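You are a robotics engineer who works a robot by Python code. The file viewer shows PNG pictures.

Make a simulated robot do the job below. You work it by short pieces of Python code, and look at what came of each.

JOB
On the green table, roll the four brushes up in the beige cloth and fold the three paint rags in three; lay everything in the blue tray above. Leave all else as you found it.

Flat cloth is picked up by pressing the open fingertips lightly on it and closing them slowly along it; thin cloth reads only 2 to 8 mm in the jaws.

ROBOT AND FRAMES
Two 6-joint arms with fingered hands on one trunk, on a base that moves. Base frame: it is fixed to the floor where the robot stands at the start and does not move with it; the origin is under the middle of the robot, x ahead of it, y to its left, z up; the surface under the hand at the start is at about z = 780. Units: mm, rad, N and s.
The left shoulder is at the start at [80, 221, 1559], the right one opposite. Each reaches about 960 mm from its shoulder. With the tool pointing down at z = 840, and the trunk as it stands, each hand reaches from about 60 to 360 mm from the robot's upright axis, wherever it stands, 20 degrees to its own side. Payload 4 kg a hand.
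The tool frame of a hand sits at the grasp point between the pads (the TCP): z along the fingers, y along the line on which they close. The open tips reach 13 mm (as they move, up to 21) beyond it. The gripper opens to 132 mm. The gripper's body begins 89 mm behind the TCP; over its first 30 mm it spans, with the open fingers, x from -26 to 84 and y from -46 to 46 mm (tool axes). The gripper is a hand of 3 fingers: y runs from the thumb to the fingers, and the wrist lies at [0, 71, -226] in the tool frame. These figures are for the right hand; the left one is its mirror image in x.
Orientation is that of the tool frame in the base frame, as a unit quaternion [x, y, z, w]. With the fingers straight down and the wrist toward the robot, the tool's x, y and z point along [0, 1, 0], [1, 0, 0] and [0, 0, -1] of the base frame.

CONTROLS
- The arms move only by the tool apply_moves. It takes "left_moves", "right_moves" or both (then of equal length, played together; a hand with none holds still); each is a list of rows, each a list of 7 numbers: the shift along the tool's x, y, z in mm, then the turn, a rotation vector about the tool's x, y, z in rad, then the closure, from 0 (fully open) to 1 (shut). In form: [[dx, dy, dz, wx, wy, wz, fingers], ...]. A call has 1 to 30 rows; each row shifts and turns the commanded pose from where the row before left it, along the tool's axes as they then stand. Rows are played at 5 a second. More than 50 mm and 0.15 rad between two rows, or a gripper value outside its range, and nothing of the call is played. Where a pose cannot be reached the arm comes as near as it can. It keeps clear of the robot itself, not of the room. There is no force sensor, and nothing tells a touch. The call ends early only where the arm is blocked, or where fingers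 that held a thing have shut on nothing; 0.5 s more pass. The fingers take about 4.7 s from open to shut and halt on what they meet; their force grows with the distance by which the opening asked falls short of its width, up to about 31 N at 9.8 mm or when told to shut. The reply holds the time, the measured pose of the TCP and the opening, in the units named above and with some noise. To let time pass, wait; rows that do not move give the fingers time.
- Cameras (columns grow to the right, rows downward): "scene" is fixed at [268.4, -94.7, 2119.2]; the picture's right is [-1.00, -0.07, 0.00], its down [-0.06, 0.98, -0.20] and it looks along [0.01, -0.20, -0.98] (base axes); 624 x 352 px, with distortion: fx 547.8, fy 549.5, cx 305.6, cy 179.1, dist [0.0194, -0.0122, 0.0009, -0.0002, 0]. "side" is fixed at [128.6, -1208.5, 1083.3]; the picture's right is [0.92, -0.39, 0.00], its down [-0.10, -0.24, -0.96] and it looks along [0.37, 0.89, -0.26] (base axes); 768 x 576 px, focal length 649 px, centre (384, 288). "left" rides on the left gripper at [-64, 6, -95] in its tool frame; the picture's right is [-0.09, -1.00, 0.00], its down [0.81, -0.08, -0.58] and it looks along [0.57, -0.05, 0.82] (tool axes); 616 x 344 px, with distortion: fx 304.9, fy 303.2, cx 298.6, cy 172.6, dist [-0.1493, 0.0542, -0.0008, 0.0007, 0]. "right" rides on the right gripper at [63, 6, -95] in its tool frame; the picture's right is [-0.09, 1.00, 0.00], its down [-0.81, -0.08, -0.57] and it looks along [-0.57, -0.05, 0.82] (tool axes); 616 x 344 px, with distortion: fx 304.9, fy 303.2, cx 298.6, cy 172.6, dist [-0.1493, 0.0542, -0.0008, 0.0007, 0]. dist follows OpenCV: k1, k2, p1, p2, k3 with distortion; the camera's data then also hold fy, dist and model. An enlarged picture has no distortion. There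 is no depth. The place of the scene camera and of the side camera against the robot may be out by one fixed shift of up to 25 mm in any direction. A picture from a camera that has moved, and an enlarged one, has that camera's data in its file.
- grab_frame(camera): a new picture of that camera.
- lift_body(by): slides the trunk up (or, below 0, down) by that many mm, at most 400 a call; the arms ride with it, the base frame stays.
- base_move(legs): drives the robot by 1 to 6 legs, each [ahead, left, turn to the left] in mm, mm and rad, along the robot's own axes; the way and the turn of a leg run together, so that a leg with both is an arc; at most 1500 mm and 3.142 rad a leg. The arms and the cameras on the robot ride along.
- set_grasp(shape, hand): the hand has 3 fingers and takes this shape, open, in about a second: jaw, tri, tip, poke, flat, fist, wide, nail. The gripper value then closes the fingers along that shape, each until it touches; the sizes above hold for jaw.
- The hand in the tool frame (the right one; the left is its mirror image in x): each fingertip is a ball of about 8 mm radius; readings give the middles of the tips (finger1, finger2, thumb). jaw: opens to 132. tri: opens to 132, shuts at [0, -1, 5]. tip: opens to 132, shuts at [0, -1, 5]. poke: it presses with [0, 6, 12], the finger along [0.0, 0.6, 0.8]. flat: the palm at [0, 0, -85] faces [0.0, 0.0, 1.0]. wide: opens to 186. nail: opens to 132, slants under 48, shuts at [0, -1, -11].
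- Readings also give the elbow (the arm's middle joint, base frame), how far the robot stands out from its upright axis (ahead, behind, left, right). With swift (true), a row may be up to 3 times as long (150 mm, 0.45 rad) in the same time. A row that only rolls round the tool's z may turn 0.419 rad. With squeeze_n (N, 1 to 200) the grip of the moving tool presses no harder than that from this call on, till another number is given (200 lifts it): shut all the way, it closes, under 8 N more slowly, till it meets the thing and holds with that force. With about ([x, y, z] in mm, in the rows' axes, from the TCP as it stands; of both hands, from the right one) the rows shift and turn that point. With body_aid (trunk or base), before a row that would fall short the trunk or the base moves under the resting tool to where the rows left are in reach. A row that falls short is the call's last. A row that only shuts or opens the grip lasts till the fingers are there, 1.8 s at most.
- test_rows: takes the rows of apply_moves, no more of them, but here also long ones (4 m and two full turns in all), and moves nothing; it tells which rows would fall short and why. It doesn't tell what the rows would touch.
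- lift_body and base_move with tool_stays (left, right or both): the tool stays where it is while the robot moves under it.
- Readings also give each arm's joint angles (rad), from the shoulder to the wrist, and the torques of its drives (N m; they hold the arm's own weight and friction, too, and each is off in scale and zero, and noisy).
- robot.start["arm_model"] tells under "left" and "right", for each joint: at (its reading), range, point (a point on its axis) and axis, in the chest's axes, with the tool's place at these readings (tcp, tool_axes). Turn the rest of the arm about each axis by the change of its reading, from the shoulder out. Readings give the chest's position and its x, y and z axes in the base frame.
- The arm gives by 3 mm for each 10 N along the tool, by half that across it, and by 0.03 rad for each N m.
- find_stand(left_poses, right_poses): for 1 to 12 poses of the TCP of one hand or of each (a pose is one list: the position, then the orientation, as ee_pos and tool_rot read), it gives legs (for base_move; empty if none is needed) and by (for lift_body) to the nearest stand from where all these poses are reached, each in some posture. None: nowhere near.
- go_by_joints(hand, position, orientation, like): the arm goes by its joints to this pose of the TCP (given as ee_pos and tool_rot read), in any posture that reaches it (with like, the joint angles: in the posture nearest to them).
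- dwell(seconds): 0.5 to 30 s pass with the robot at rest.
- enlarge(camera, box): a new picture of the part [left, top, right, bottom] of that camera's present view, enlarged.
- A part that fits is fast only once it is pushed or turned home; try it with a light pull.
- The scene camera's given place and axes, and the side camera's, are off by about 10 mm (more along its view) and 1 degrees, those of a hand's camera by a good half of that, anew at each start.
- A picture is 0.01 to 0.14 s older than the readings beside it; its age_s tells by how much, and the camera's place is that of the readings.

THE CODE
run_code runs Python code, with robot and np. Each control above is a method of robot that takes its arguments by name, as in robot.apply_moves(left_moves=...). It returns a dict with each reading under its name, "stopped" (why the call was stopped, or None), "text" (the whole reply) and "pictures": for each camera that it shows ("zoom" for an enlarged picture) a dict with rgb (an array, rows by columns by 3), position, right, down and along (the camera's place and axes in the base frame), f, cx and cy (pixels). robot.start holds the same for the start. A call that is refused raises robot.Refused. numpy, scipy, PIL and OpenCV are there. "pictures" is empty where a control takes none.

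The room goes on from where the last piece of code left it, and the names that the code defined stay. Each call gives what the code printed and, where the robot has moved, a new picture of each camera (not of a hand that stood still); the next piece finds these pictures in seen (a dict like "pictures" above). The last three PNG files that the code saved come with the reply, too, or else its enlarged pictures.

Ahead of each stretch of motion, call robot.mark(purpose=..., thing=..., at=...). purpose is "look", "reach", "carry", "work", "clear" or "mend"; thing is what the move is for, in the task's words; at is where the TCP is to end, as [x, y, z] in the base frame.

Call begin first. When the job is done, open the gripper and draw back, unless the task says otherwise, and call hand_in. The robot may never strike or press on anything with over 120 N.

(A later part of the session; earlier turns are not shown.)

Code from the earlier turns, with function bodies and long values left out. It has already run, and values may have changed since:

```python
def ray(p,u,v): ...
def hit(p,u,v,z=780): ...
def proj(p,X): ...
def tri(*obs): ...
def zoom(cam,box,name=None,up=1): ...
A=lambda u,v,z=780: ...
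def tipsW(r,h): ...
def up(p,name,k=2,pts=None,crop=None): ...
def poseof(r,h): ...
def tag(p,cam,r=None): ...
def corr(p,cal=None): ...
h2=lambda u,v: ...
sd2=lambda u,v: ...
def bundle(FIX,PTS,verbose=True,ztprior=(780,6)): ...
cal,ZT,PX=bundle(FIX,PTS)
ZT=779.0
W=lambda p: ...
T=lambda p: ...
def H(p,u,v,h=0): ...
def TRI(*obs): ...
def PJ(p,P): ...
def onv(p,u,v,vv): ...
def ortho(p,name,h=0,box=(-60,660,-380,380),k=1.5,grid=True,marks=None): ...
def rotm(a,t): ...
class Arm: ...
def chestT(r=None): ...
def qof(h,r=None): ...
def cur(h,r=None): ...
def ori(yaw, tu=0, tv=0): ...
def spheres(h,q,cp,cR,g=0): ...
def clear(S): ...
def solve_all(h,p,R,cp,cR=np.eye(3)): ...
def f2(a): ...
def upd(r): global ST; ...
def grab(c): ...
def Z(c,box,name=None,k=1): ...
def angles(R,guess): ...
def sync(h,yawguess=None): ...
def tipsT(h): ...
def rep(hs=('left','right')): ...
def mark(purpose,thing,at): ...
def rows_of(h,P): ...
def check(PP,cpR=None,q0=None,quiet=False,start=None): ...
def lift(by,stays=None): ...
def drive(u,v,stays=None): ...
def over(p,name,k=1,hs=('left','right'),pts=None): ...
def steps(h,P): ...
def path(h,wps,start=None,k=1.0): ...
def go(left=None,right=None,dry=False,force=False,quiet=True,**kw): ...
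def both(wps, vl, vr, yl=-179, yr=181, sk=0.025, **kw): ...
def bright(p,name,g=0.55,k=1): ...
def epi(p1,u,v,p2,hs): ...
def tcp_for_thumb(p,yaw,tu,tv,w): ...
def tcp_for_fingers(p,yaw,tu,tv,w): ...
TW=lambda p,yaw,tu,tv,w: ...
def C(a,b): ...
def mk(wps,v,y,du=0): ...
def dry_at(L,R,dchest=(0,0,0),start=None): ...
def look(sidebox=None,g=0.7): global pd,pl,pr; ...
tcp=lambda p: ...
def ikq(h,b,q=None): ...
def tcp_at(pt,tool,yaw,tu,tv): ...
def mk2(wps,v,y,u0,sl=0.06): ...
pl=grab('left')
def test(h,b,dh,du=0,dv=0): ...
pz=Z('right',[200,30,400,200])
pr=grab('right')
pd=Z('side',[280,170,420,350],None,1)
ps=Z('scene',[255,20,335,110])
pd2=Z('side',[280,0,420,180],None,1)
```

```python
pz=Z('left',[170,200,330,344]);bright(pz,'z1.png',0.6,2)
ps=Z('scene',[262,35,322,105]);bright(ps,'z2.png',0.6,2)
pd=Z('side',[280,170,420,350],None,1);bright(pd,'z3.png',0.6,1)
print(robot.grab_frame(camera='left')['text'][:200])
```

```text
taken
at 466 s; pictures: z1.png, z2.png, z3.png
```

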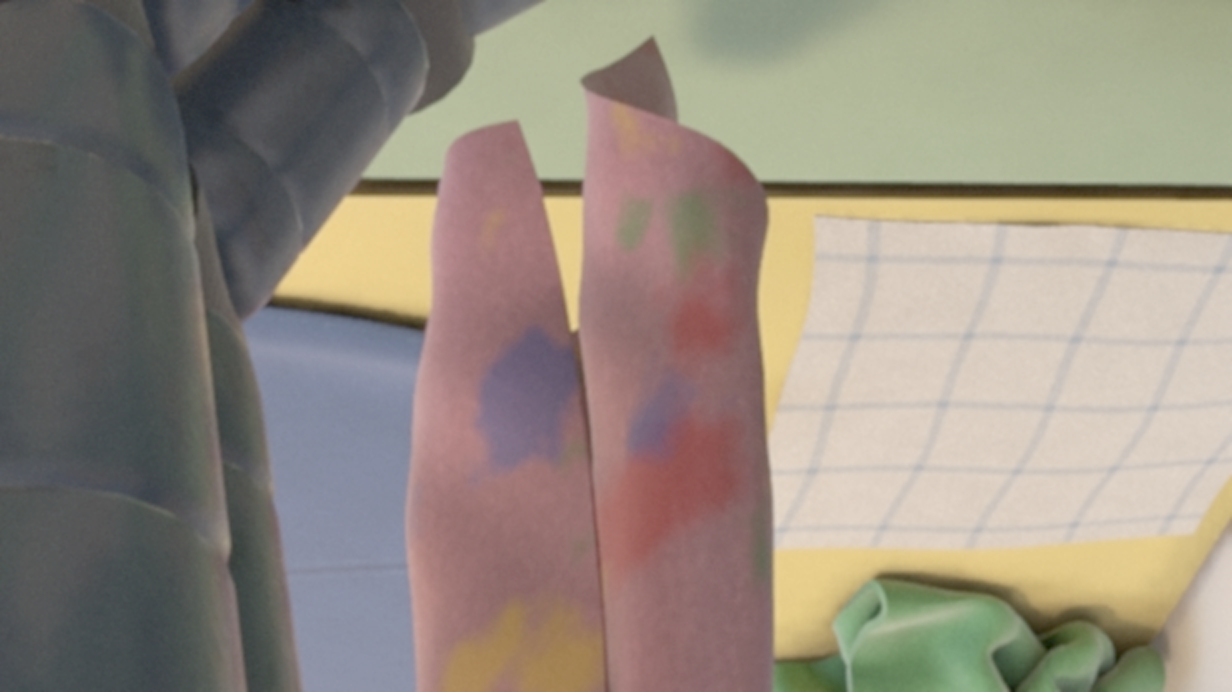

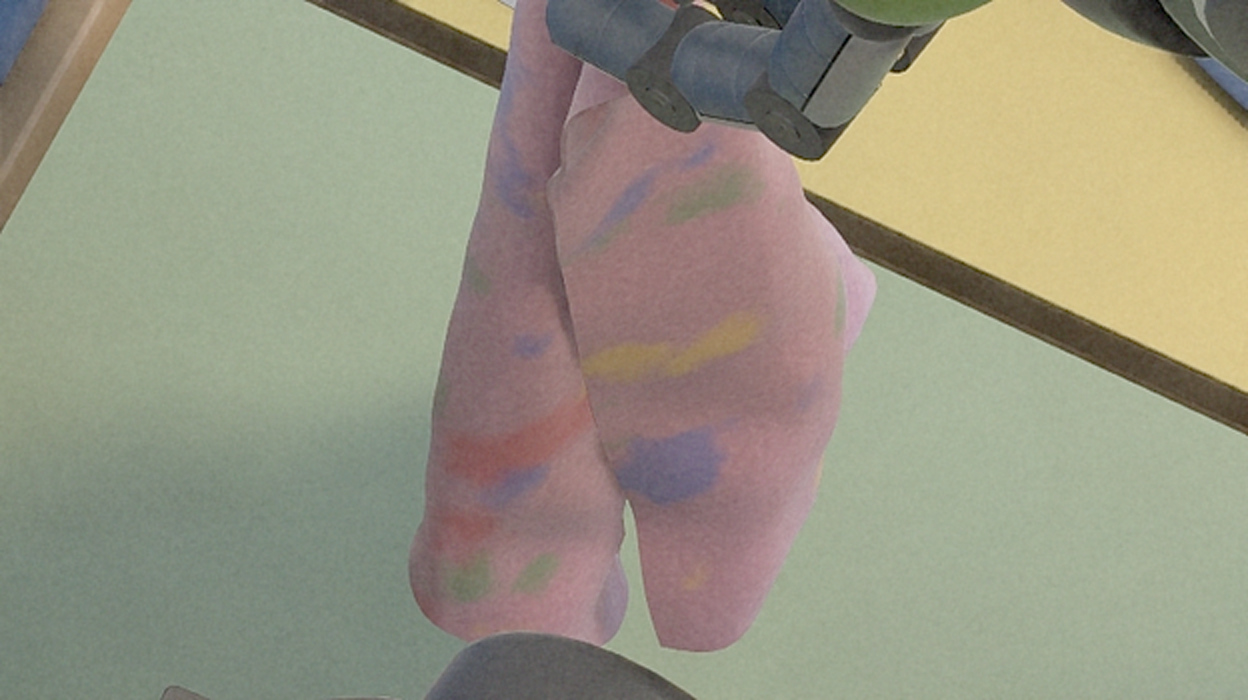

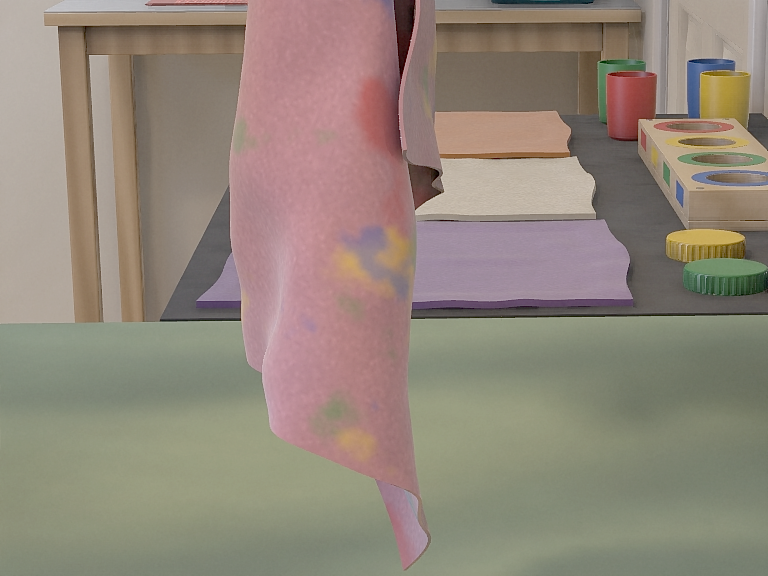

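```python
B=TRI((pz,518/2,121/2),(ps,660/2,647/2));print('B',B)
print('fold bottom',TRI((pz,452/2,148/2),(ps,735/2,643/2)), TRI((pz,452/2,148/2),(pd,250,362)))
print('edge blue',TRI((pz,578/2,365/2),(ps,612/2,470/2)))
print('blue c',TRI((pz,527/2,400/2),(ps,668/2,465/2)))
print('yellow dot',TRI((pz,495/2,225/2),(ps,695/2,578/2)))
print('green1',TRI((pz,635/2,222/2),(ps,538/2,572/2)),'green2',TRI((pz,695/2,225/2),(ps,470/2,578/2)))
print('red',TRI((pz,700/2,325/2),(ps,465/2,523/2)))
print('tip',TRI((pz,653/2,38/2),(pd,406,569)))
print('edge yellow',TRI((pz,603/2,630/2),(ps,580/2,370/2)))
print(PJ(pd,B[0]))
```

```text
B (array([ 223.2, -159.3,  115.5]), array([0.3, 0.3]))
fold bottom (array([ 208.5, -167.5,  116.2]), array([0.6, 0.6])) (array([ 207.3, -180.5,  104.7]), array([0.8, 0.8]))
edge blue (array([ 239.5, -173.6,  170.2]), array([0.8, 0.8]))
blue c (array([ 229. , -178.8,  174.3]), array([0.1, 0.1]))
yellow dot (array([ 219.7, -170.9,  135.9]), array([0.3, 0.3]))
green1 (array([ 248.6, -151.9,  151. ]), array([0.2, 0.2])) green2 (array([ 259.3, -140.9,  160.8]), array([0.3, 0.3]))
red (array([ 260.4, -145.2,  181.5]), array([0.5, 0.5]))
tip (array([ 260.3, -204.9,   36.6]), array([0.5, 0.5]))
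edge yellow (array([ 244.4, -172.4,  223.6]), array([0.7, 0.7]))
[[300.8 316.8]]
at 466 s; pictures: none, as the robot has not moved
```

```python
print(TRI((pz,583/2,80/2),(ps,620/2,628/2)),TRI((pz,765/2,200/2),(ps,410/2,570/2)),TRI((pz,583/2,80/2),(pd,430,540)))
G=np.array([218,-165,122.])
for yaw,tu,tv in[(-180,-35,-85),(-170,-35,-85),(-180,-28,-85),(-180,-42,-85),(-165,-40,-88)]:
    R_=ori(yaw,tu,tv);z=R_.apply([0,0,1]);print(yaw,tu,tv,'y',np.round(R_.apply([0,1,0]),2))
    go(left=[(10,[*(G-80*z),yaw,tu,tv,22]),(5,[*G,yaw,tu,tv,22])],dry=True)
```

```text
(array([ 237.7, -165.8,   94.9]), array([0.6, 0.6])) (array([ 273.2, -138. ,  156.8]), array([0.6, 0.6])) (array([ 254.4, -211.5,   48.8]), array([13.8, 13.8]))
-180 -35 -85 y [-0.8  0.6  0.1]
left n 26 step 13 0.146 unreach [12, 13, 14, 15, 16, 17, 18, 19, 20, 21, 22, 23, 24, 25] margin [1.57 1.43 0.40 1.34 0.35 0.00] |q5|min 1.35 dq 0.16 clear 6 palm/shelf @8 qend [-0.12 0.42 0.97 1.52 -1.35 -3.00]
arms 90 wrist/palm @0
-170 -35 -85 y [-0.8  0.6  0.2]
left n 26 step 13 0.143 unreach [13, 14, 15, 16, 17, 18, 19, 20, 21, 22, 23, 24, 25] margin [1.57 1.43 0.40 1.47 0.35 0.00] |q5|min 1.35 dq 0.15 clear 6 palm/shelf @8 qend [-0.12 0.39 1.04 1.40 -1.35 -3.00]
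arms 90 wrist/palm @0
-180 -28 -85 y [-0.9  0.5  0. ]
left n 25 step 13 0.147 unreach [12, 13, 14, 15, 16, 17, 18, 19, 20, 21, 22, 23, 24] margin [1.57 1.41 0.40 1.34 0.36 0.00] |q5|min 1.24 dq 0.16 clear 17 palm/shelf @8 qend [-0.11 0.31 1.13 1.52 -1.24 -3.00]
arms 90 wrist/palm @0
-180 -42 -85 y [-0.7  0.7  0.1]
left n 27 step 13 0.146 unreach [12, 13, 14, 15, 16, 17, 18, 19, 20, 21, 22, 23, 24, 25, 26] margin [1.57 1.28 0.08 1.35 0.34 0.00] |q5|min 1.45 dq 0.43 clear -9 wrist/shelf @12 qend [-0.13 0.55 0.74 1.51 -1.45 -3.00]
arms 89 wrist/palm @0
-165 -40 -88 y [-0.7  0.6  0.3]
left n 27 step 13 0.144 unreach [14, 15, 16, 17, 18, 19, 20, 21, 22, 23, 24, 25, 26] margin [1.57 1.36 0.27 1.47 0.34 0.00] |q5|min 1.42 dq 0.22 clear -6 wrist/shelf @12 qend [-0.13 0.48 0.89 1.39 -1.42 -3.00]
arms 89 wrist/palm @0
at 466 s; pictures: none, as the robot has not moved
```

```python
for tv in(-55,-65,-75):
  for tu in(-5,-15,-25):
    for yaw in(-180,-170,-160,-150):
        q,e,mg=ikq('left',[215,-162,123,yaw,tu,tv,18])
        if e<1e-3 and mg.min()>0.04: print(yaw,tu,tv,f2(q),'y',np.round(ori(yaw,tu,tv).apply([0,1,0]),2),'x',np.round(ori(yaw,tu,tv).apply([1,0,0]),2));break
```

```text
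-180 -5 -55 [-0.24 0.04 1.81 0.67 -0.98 -2.70] y [-1.   0.1  0.1] x [ 0.  -0.6  0.8]
-180 -15 -55 [-0.21 0.14 1.69 0.77 -1.15 -2.77] y [-1.   0.2  0.1] x [ 0.  -0.6  0.8]
-180 -25 -55 [-0.19 0.25 1.55 0.85 -1.30 -2.83] y [-0.9  0.3  0.2] x [ 0.  -0.6  0.8]
-180 -5 -65 [-0.19 0.02 1.73 0.92 -0.89 -2.82] y [-1.   0.1  0. ] x [ 0.  -0.4  0.9]
-180 -15 -65 [-0.16 0.12 1.61 1.01 -1.07 -2.89] y [-1.   0.2  0.1] x [ 0.  -0.4  0.9]
-180 -25 -65 [-0.15 0.24 1.47 1.07 -1.23 -2.95] y [-0.9  0.4  0.2] x [ 0.  -0.4  0.9]
-170 -5 -75 [-0.16 0.01 1.66 1.04 -0.87 -2.72] y [-1.   0.   0.2] x [ 0.2 -0.3  0.9]
-170 -15 -75 [-0.13 0.12 1.54 1.11 -1.06 -2.80] y [-0.9  0.2  0.2] x [ 0.2 -0.3  0.9]
-170 -25 -75 [-0.13 0.24 1.39 1.16 -1.22 -2.87] y [-0.9  0.4  0.3] x [ 0.2 -0.3  0.9]
at 466 s; pictures: none, as the robot has not moved
```

```python
O=[-172,-18,-72];R_=ori(*O);z=R_.apply([0,0,1]);print(np.round(z,2))
G=np.array([217,-164,123.])
mark('reach','pink paint rag, second corner',G)
go(left=[(12,[*(G-55*z),*O,20])],quiet=False)
rep(['left'])
pl=grab('left');bright(pl,'z1.png',0.55,2)
pz=Z('left',[200,60,420,280]);bright(pz,'z3.png',0.55,2)
ps=Z('scene',[262,45,322,115]);bright(ps,'z2.png',0.6,2)
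print(np.round(PJ(pz,B[0])*2),np.round(PJ(ps,B[0])*2))
```

```text
[-0.3 -0.9 -0.3]
left n 14 step 18 0.143 unreach [0, 1, 2, 3, 4, 5, 6, 7, 8, 9, 10, 11, 12, 13] margin [0.25 1.04 0.00 0.00 0.81 1.22] |q5|min 0.73 dq 0.24 clear 189 knuckle/trayF @3 qend [-1.61 -0.11 0.03 -2.86 -1.20 1.77]
arms 271 upper/upper @3
Traceback (most recent call last):
  File "code209", line 4, in <module>
    go(left=[(12,[*(G-55*z),*O,20])],quiet=False)
    ~~^^^^^^^^^^^^^^^^^^^^^^^^^^^^^^^^^^^^^^^^^^^
  File "code30", line 24, in go
    if not ok and not force: raise Exception('check failed')
                             ^^^^^^^^^^^^^^^^^^^^^^^^^^^^^^^
Exception: check failed
at 466 s; pictures: none, as the robot has not moved
```

```python
O=(PX['tFL']+PX['tFR'])/2; O[2]=ZT;print(O)
assert np.allclose(O,[200.1,-299.7,779],atol=0.3)
rep()
OO=[-172,-18,-72];Ro=ori(*OO);zz=Ro.apply([0,0,1])
Gp=np.array([217,-164,123.])
mark('reach','pink paint rag, second corner',Gp)
go(left=[(12,[*(Gp-55*zz),*OO,20])],quiet=False)
rep(['left'])
pl=grab('left');bright(pl,'z1.png',0.55,2)
pz=Z('left',[200,60,420,280]);bright(pz,'z3.png',0.55,2)
ps=Z('scene',[262,45,322,115]);bright(ps,'z2.png',0.6,2)
print(np.round(PJ(pz,B[0])*2),np.round(PJ(ps,B[0])*2))
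```

```text
[ 200.1 -299.7  779. ]
left at [255.7  10.7 243.7] [-174.7    8.2    0.4] cmd [ 255.4   11.1  244.4 -174.7    8.3    0.4   40. ] w 41.0 tips [228.4  19.7 234.8] [230.1  -3.8 234.4] [284.4  13.6 244.3]
right at [ 235.4 -186.2  384. ] [170.1  21.9   0.3] cmd [ 235. -185.  385.  170.   22.    0.    0.] w 4.0 tips [ 230.2 -197.4  378.3] [ 237.3 -174.7  383.6] [ 235.6 -186.1  386.9]
t 465.4 chest [-294.  -101.4  570.6]
left n 14 step 18 0.143 unreach [] margin [1.57 1.33 0.40 1.76 0.37 0.13] |q5|min 1.23 dq 0.15 clear 38 palm/shelf @7 qend [-0.03 0.20 1.52 1.10 -1.23 -2.85]
arms 90 wrist/palm @0
left at [ 234.2 -114.7  139.1] [-171.9  -18.2  -72.2] cmd [ 234.  -114.3  139.2 -172.   -18.   -72.    20. ] w 21.8 tips [ 214.3 -111.1  130.3] [ 216.8 -119.   152.9] [ 251.  -122.3  134.2]
t 469.6 chest [-294.  -101.1  570.6]
[[648. 116.]] [[659. 546.]]
at 470 s; pictures: scene, left, side, z1.png, z3.png, z2.png
```

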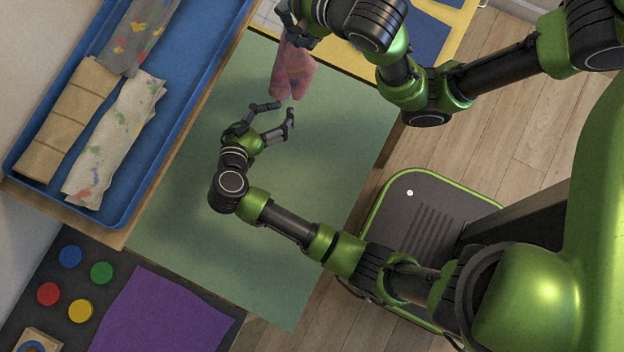

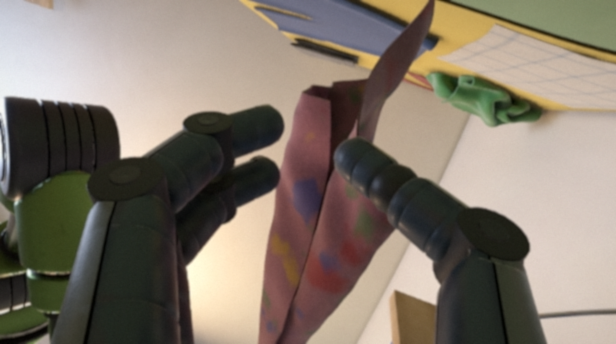

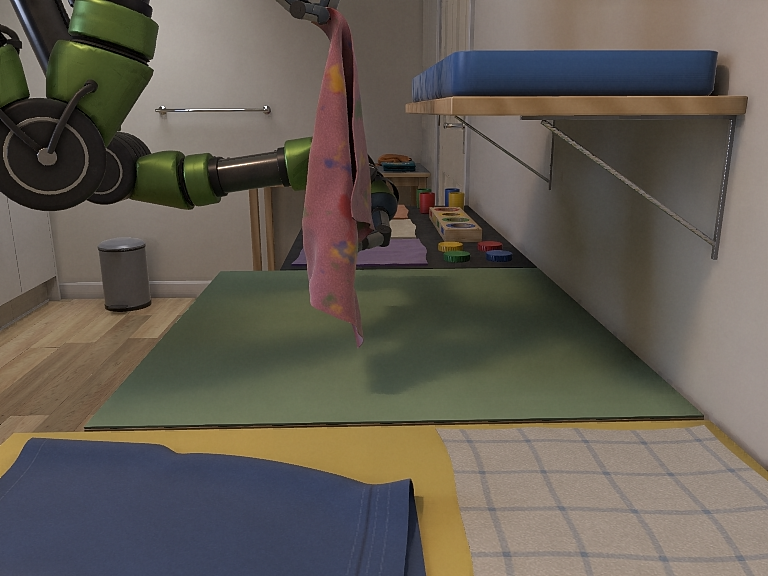

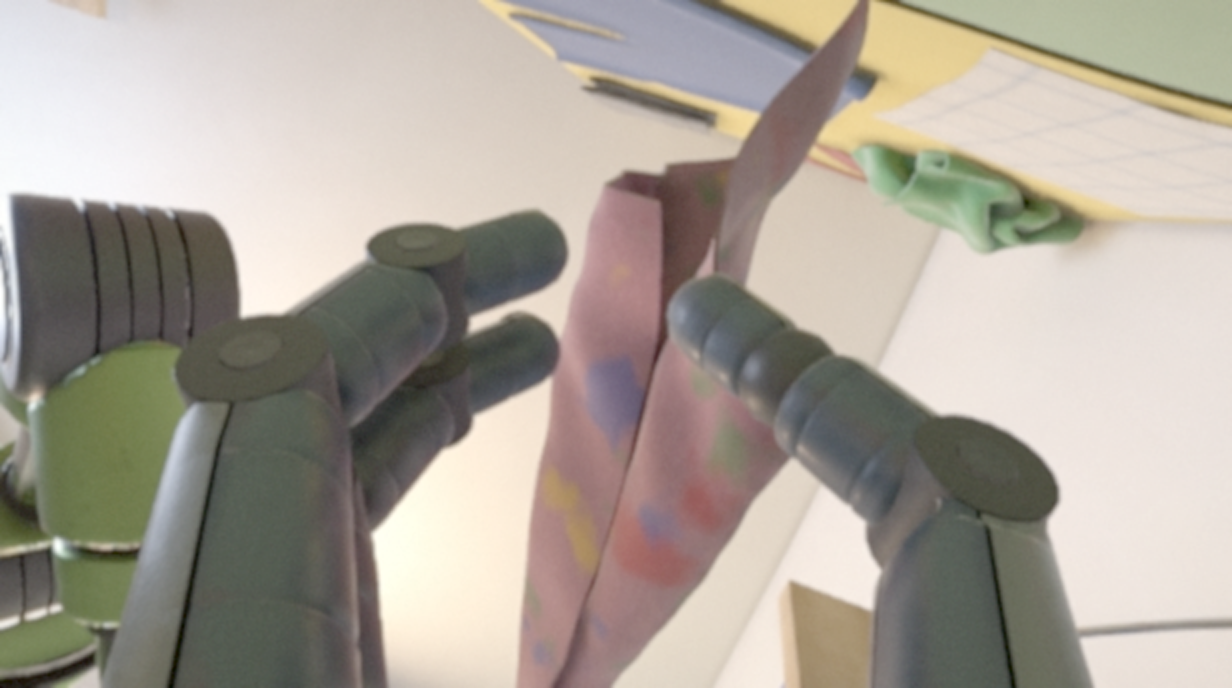

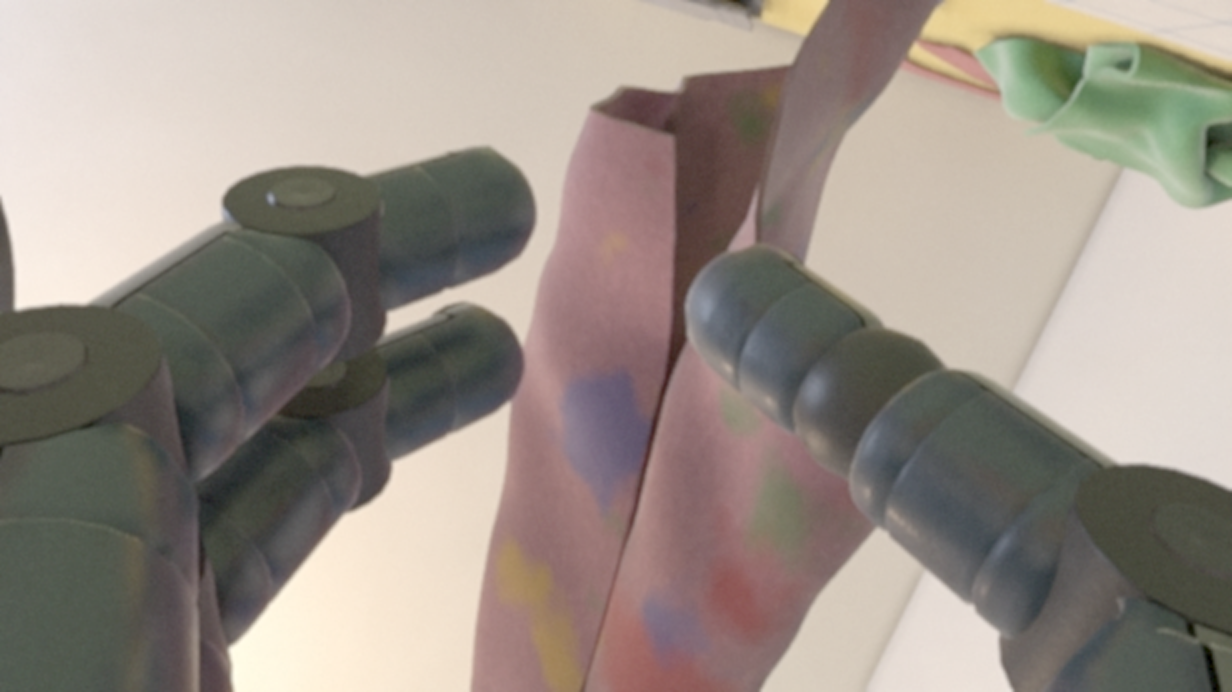

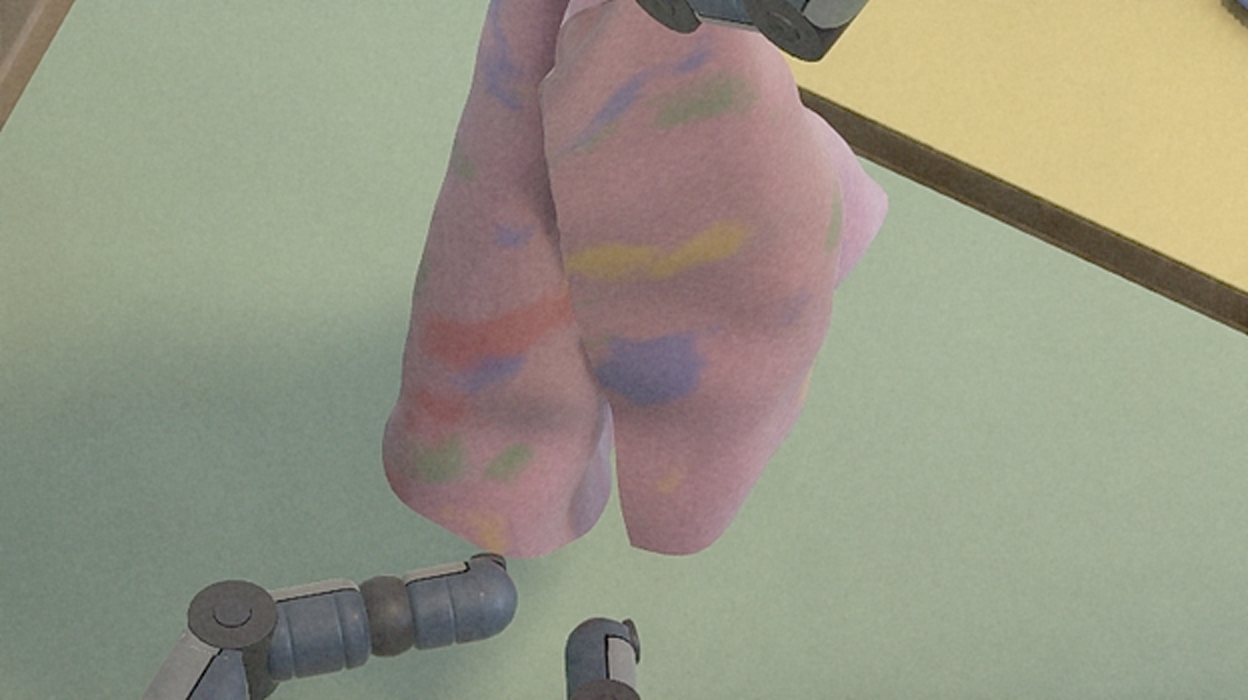

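```python
B=TRI((pz,675/2,135/2),(ps,631/2,546/2));print('B',B)
print('fold',TRI((pz,590/2,108/2),(ps,712/2,547/2)))
print('dot',TRI((pz,613/2,242/2),(ps,668/2,481/2)))
print('blue',TRI((pz,605/2,425/2),(ps,650/2,368/2)))
print('lobe edge a',TRI((pz,757/2,235/2),(ps,530/2,557/2)))
print('lobe edge b',TRI((pz,795/2,65/2),(ps,606/2,505/2)))
print('green1',TRI((pz,738/2,408/2),(ps,510/2,461/2)))
for x in[(0,0,0)]: print(np.round(PJ(ps,[251,-122.3,134.2])*2),np.round(PJ(ps,[216.8,-119,152.9])*2),np.round(PJ(pz,[251,-122.3,134.2])*2))
```

```text
B (array([ 228.8, -156.1,  116.8]), array([0.1, 0.1]))
fold (array([ 212.3, -163.9,  117.4]), array([0.2, 0.2]))
dot (array([ 223.7, -166.6,  138.6]), array([0.3, 0.3]))
blue (array([ 232.2, -176.1,  175.5]), array([0.1, 0.1]))
lobe edge a (array([ 246.6, -141. ,  125.9]), array([0.4, 0.4]))
lobe edge b (array([ 242.2, -167.7,  100.1]), array([0.7, 0.7]))
green1 (array([ 254.2, -150.3,  154.6]), array([0., 0.]))
[[471. 606.]] [[598. 657.]] [[758. 320.]]
at 470 s; pictures: none, as the robot has not moved
```

```python
OO=[-175,-5,-72]
th=[0,-19.5,4]
w1=tcp_at([238.5,-130,124],th,*OO)+OO+[20]
w2=tcp_at([238,-165,123],th,*OO)+OO+[20]
print(np.round(w1),np.round(w2))
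go(left=[(4,w1),(5,w2),(2,[None])],quiet=False)
rep(['left'])
pz=Z('left',[220,80,400,260]);bright(pz,'z3.png',0.55,2)
ps=Z('scene',[262,45,322,115]);bright(ps,'z2.png',0.6,2)
```

```text
[ 219. -125.  127. -175.   -5.  -72.   20.] [ 219. -160.  126. -175.   -5.  -72.   20.]
left n 11 step 9 0.080 unreach [] margin [1.71 1.17 0.87 1.76 0.82 0.15] |q5|min 0.88 dq 0.10 clear 74 cam/table @8 qend [-0.16 0.02 1.68 1.03 -0.88 -2.80]
arms 195 knuckle/upper @8
left at [ 218.5 -160.7  126.7] [-174.8   -5.3  -71.9] cmd [ 219.  -160.1  126.4 -175.    -5.   -72.    20. ] w 21.8 tips [ 199.5 -161.   115.6] [ 200.9 -168.4  138.5] [ 236.9 -164.7  123.9]
t 471.9 chest [-294.4 -101.3  570.6]
at 473 s; pictures: scene, left, side, z3.png, z2.png
```

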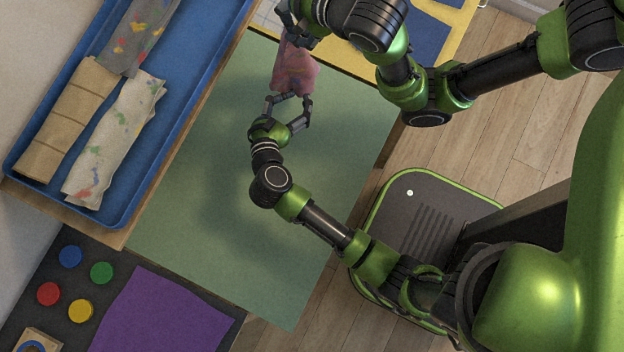

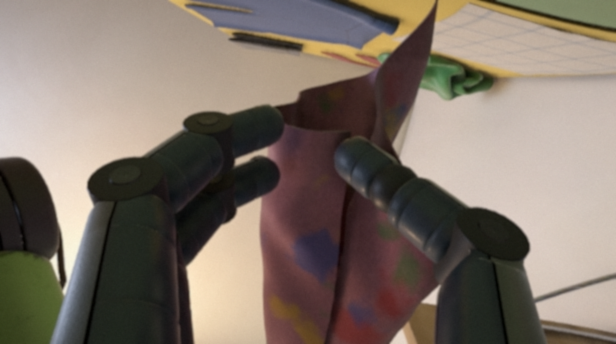

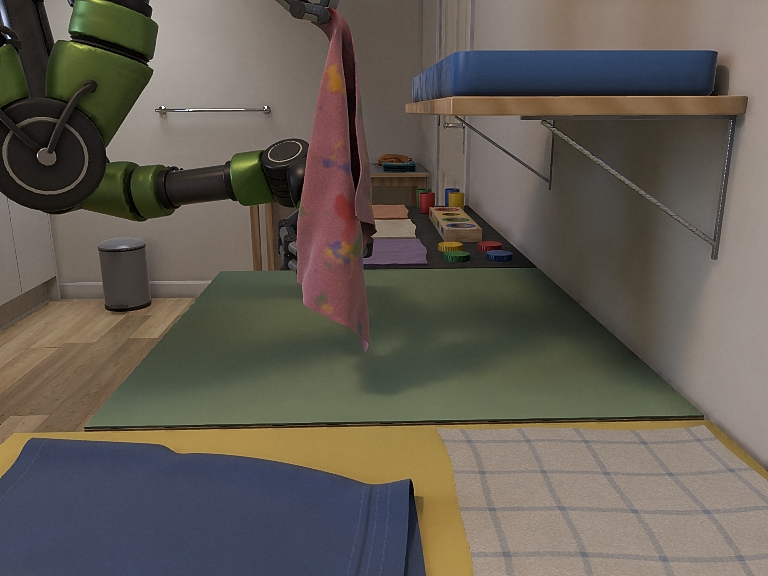

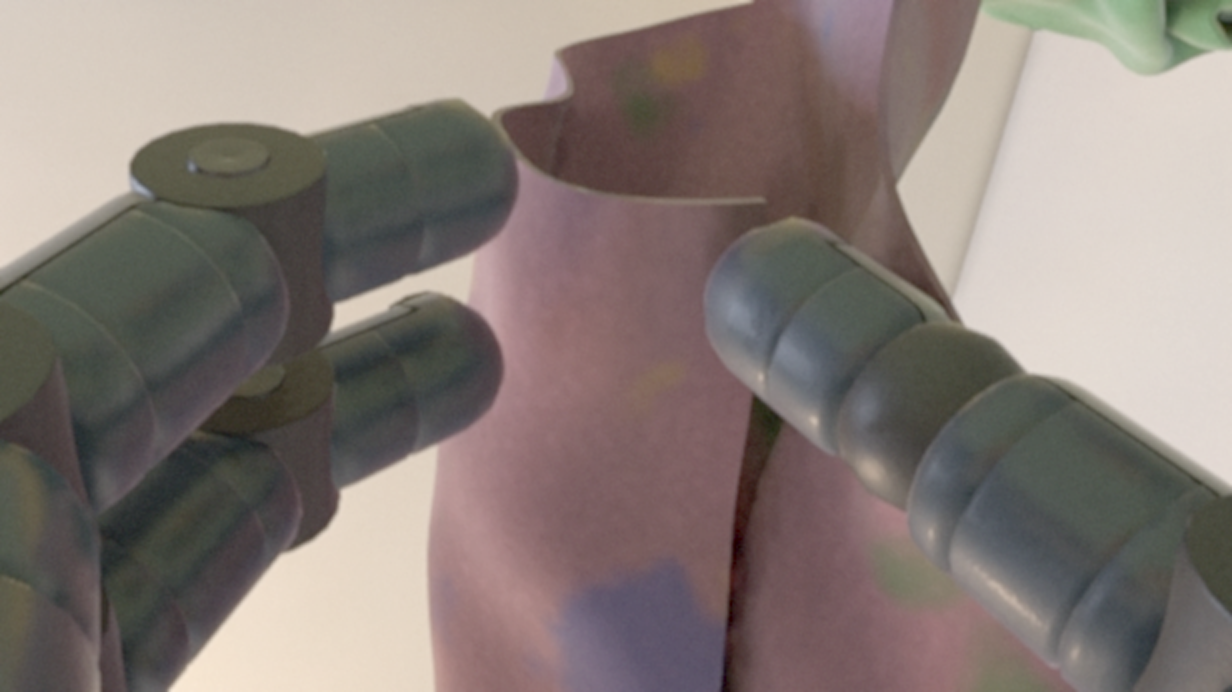

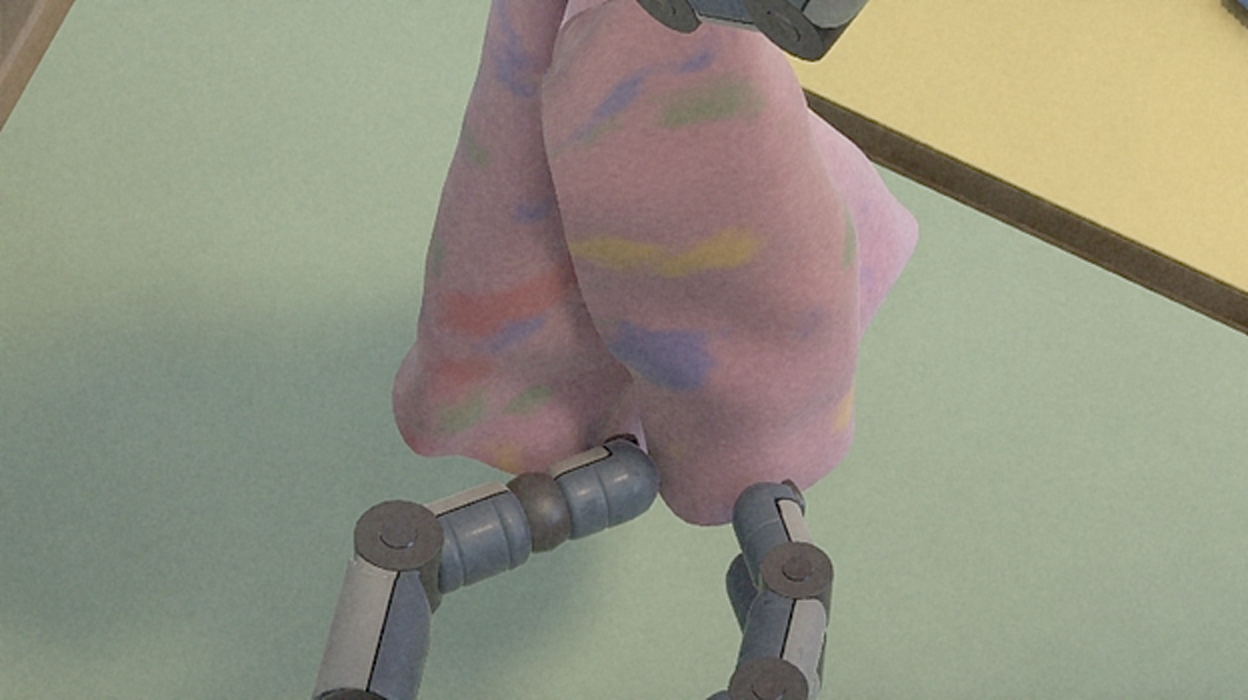

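```python
for q in[(765,200),(680,202),(600,194),(540,170),(497,116)]:
    print(q,H(pz,q[0]/2,q[1]/2,116),H(pz,q[0]/2,q[1]/2,119))
print('apex',TRI((pz,600/2,194/2),(ps,700/2,524/2)))
print('blue',TRI((pz,650/2,640/2),(ps,662/2,355/2)))
for nm,p in[('th',[236.9,-164.7,123.9]),('f1',[199.5,-161,115.6]),('f2',[200.9,-168.4,138.5])]: print(nm,np.round(PJ(pz,p)*2),np.round(PJ(ps,p)*2))
for q in[(640,430),(650,470),(675,515),(710,526),(740,522),(815,485),(850,450)]: print(q,H(ps,q[0]/2,q[1]/2,117))
pd=Z('side',[280,200,400,300],None,1);bright(pd,'z1.png',0.6,1)
```

```text
(765, 200) [ 234.9 -187.8  116. ] [ 238.9 -212.1  119. ]
(680, 202) [ 223.2 -171.3  116. ] [ 225.2 -192.7  119. ]
(600, 194) [ 214.4 -165.4  116. ] [ 214.9 -185.8  119. ]
(540, 170) [ 207.6 -174.2  116. ] [ 206.8 -196.1  119. ]
(497, 116) [ 198.  -223.3  116. ] [ 195.6 -253.7  119. ]
apex (array([ 215.8, -167.8,  116.6]), array([1.3, 1.3]))
blue (array([ 232.1, -180.3,  174. ]), array([0.7, 0.7]))
th [[794. 311.]] [[615. 487.]]
f1 [[453. 167.]] [[756. 584.]]
f2 [[441. 364.]] [[764. 518.]]
(640, 430) [ 239.3 -181.8  117. ]
(650, 470) [ 233.  -174.2  117. ]
(675, 515) [ 223.1 -167.1  117. ]
(710, 526) [ 214.8 -168.2  117. ]
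(740, 522) [ 209.1 -172.1  117. ]
(815, 485) [ 197.8 -187.5  117. ]
(850, 450) [ 194.4 -198.6  117. ]
at 474 s; pictures: z1.png
```

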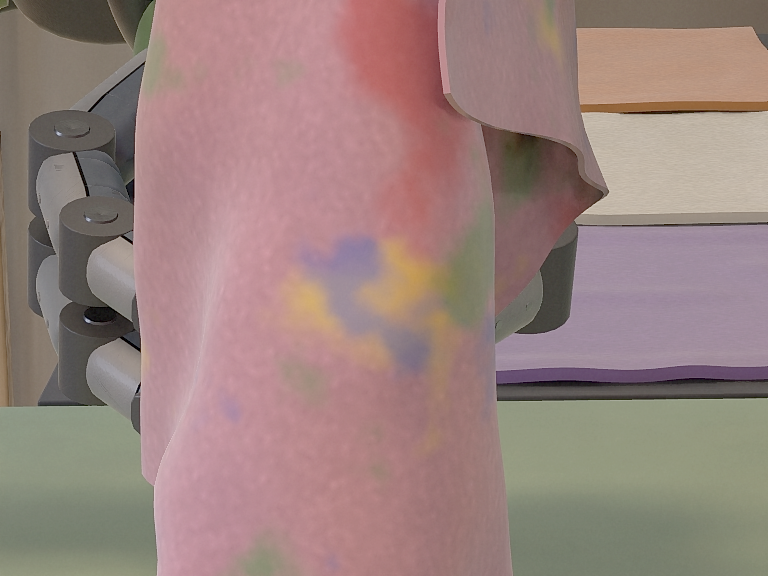

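```python
w2=tcp_at([253,-168,121],[0,-27.5,4],*OO)+OO+[37]
print(np.round(w2))
go(left=[(5,w2),(3,[None])],quiet=False)
rep(['left'])
pz=Z('left',[220,80,400,260]);bright(pz,'z3.png',0.55,2)
ps=Z('scene',[262,45,322,115]);bright(ps,'z2.png',0.6,2)
```

```text
[ 226. -163.  125. -175.   -5.  -72.   37.]
left n 8 step 2 0.000 unreach [] margin [1.70 1.18 0.89 1.83 1.13 0.20] |q5|min 0.87 dq 0.01 clear 73 cam/table @4 qend [-0.16 0.04 1.65 1.03 -0.87 -2.80]
arms 195 knuckle/upper @0
left at [ 226.  -163.3  125.3] [-174.8   -5.3  -71.9] cmd [ 226.1 -162.7  125.2 -175.    -5.   -72.    37. ] w 37.6 tips [ 198.6 -162.5  114.8] [ 200.9 -170.5  138.1] [ 252.2 -168.4  120.8]
t 475.6 chest [-294.3 -101.2  570.6]
at 476 s; pictures: scene, left, side, z3.png, z2.png
```

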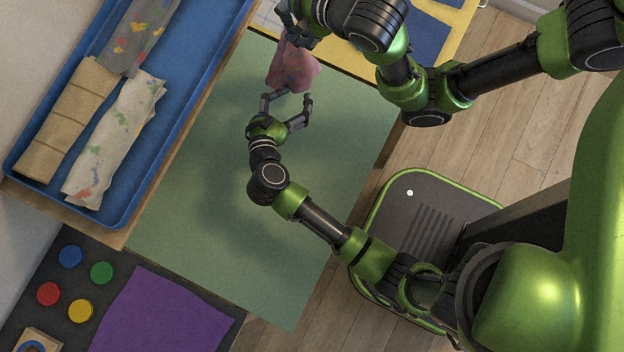

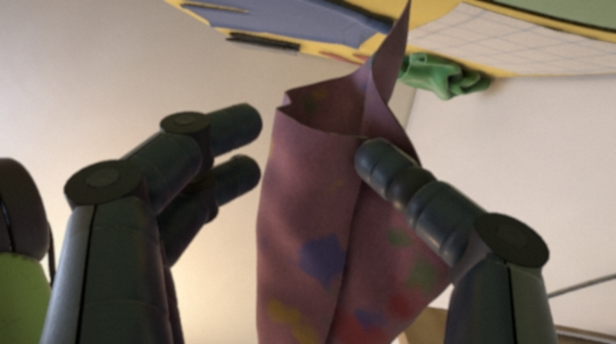

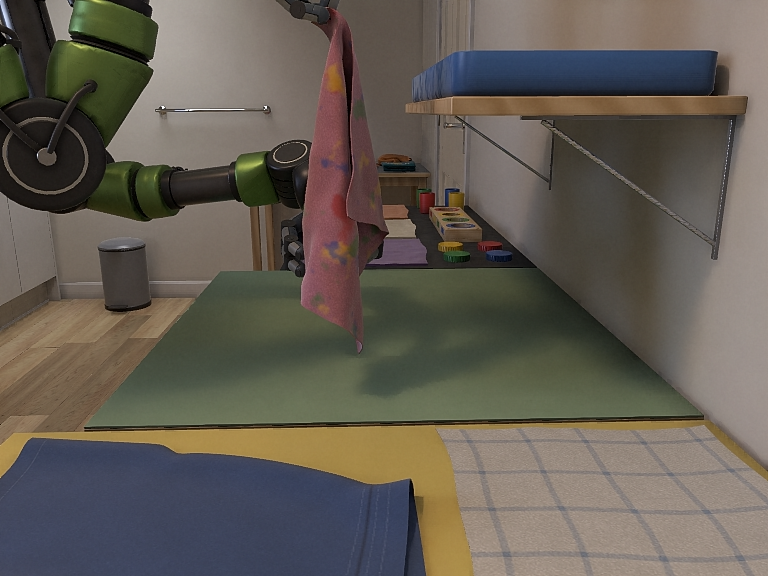

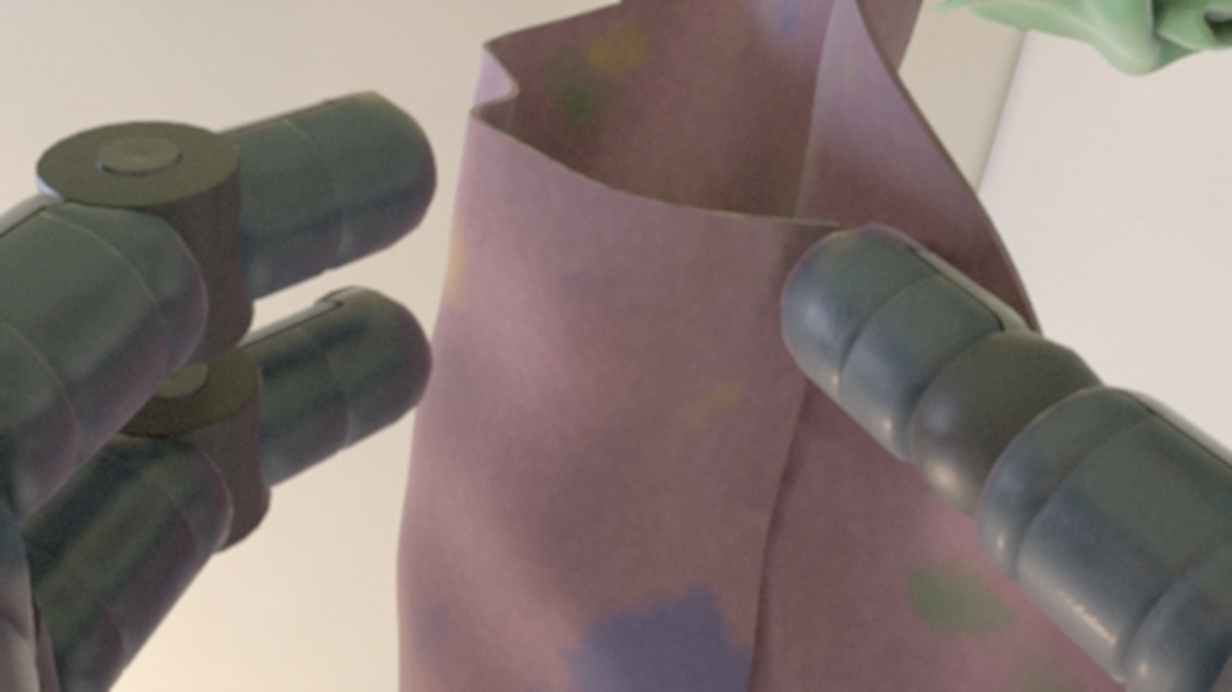

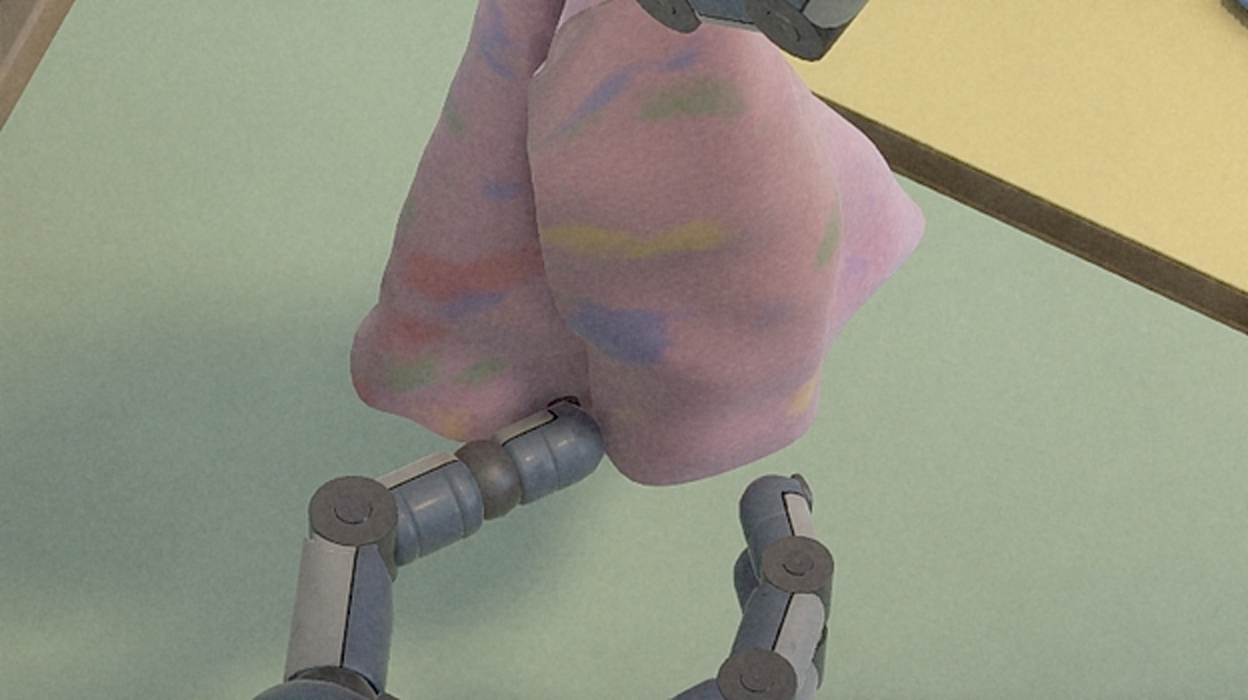

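```python
mark('mend','pink paint rag, second corner',[212,-170,125])
w1=tcp_at([248,-146,116],[0,-24,4],*OO)+OO+[30]
w2=tcp_at([232,-130,103],th,*OO)+OO+[20]
go(left=[(3,w1),(4,w2),(4,[None])],quiet=False)
rep(['left'])
pz=Z('left',[220,80,400,260]);bright(pz,'z3.png',0.55,2)
ps=Z('scene',[262,45,322,115]);bright(ps,'z2.png',0.6,2)
```

```text
left n 11 step 10 0.000 unreach [] margin [1.71 1.15 0.91 1.75 1.08 0.09] |q5|min 0.88 dq 0.02 clear 54 cam/table @6 qend [-0.07 -0.00 1.65 1.11 -0.93 -2.91]
arms 199 knuckle/upper @0
left at [ 212.9 -126.1  106.8] [-174.9   -5.2  -72.3] cmd [ 213.  -125.1  106.4 -175.    -5.   -72.    20. ] w 20.2 tips [ 193.1 -126.5   96.2] [ 195.4 -132.4  118.6] [ 231.6 -131.2  103.2]
t 478.7 chest [-294.4 -101.2  570.6]
at 479 s; pictures: scene, left, side, z3.png, z2.png
```

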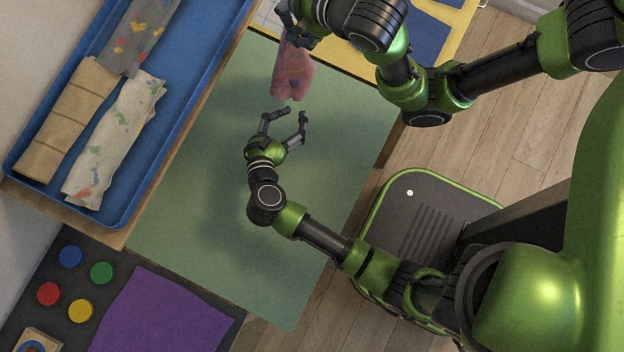

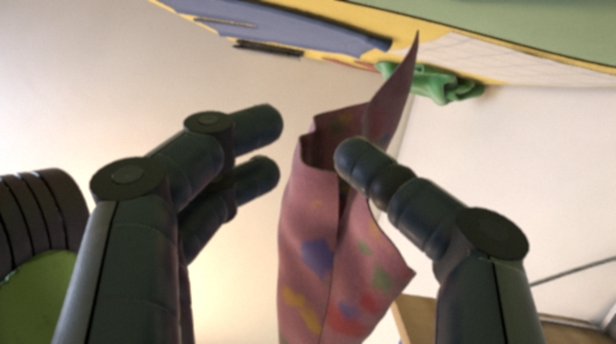

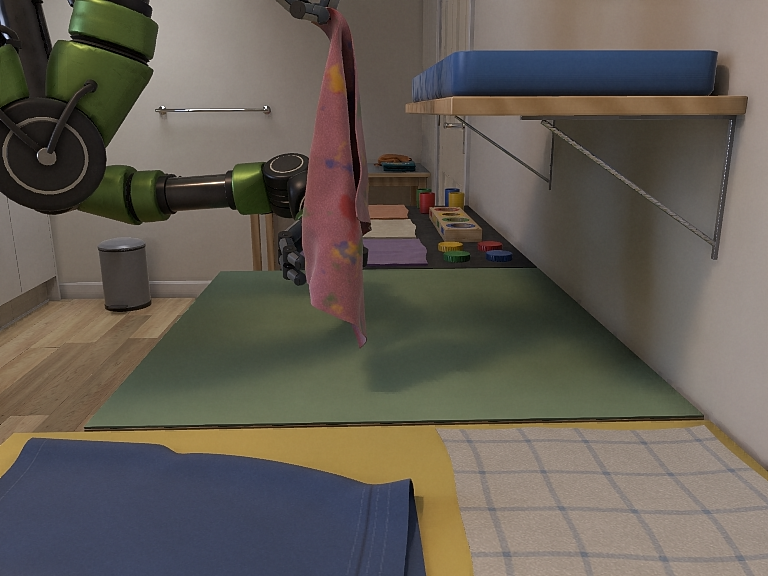

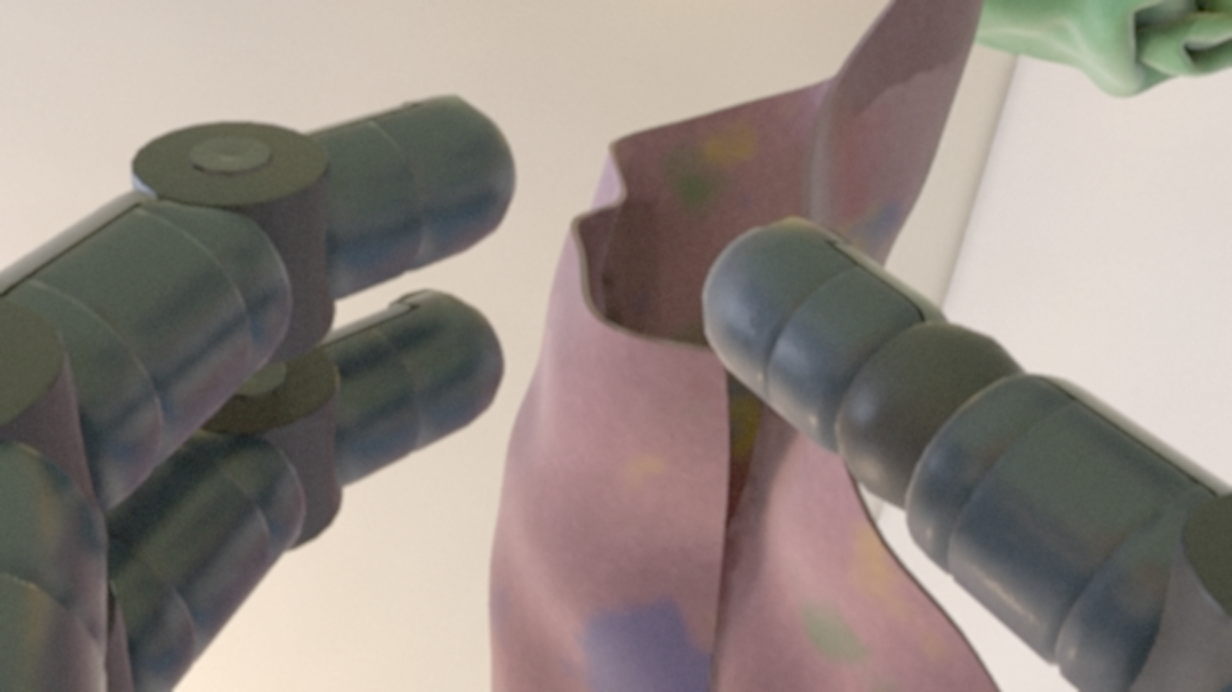

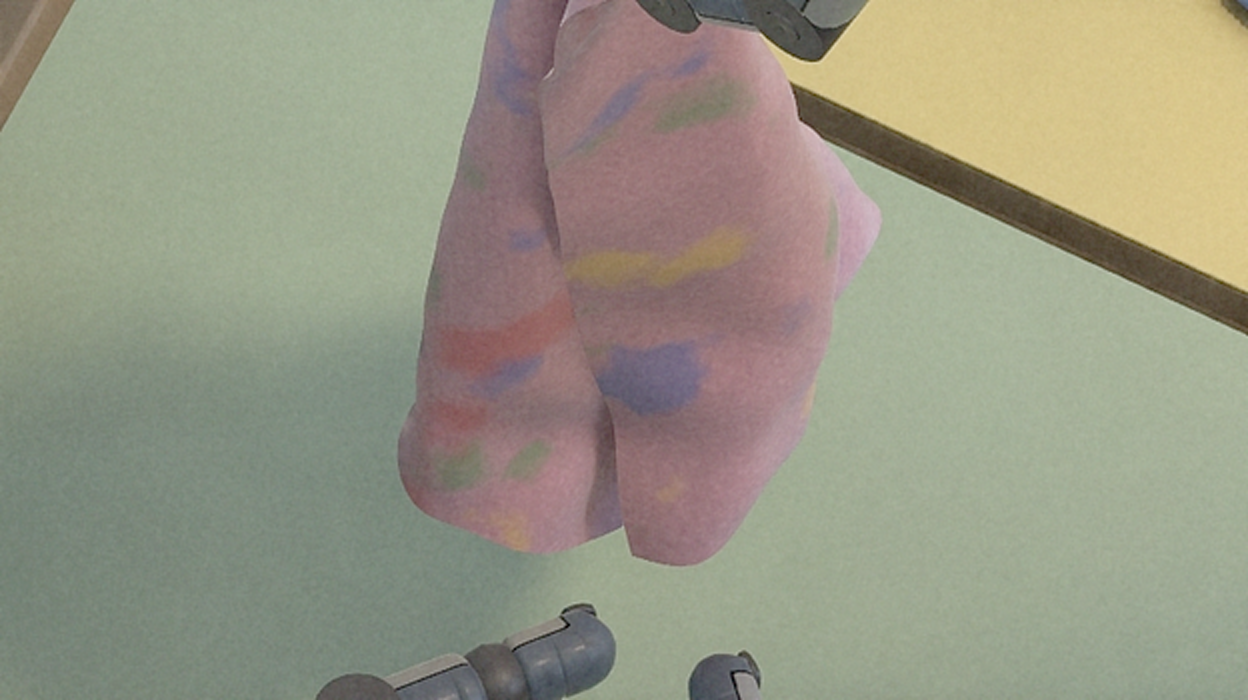

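```python
import time;time.sleep(1.5)
pz=Z('left',[220,80,400,260]);bright(pz,'z3.png',0.55,2)
ps=Z('scene',[262,45,322,115]);bright(ps,'z2.png',0.6,2)
```

```text
at 480 s; pictures: z3.png, z2.png
```

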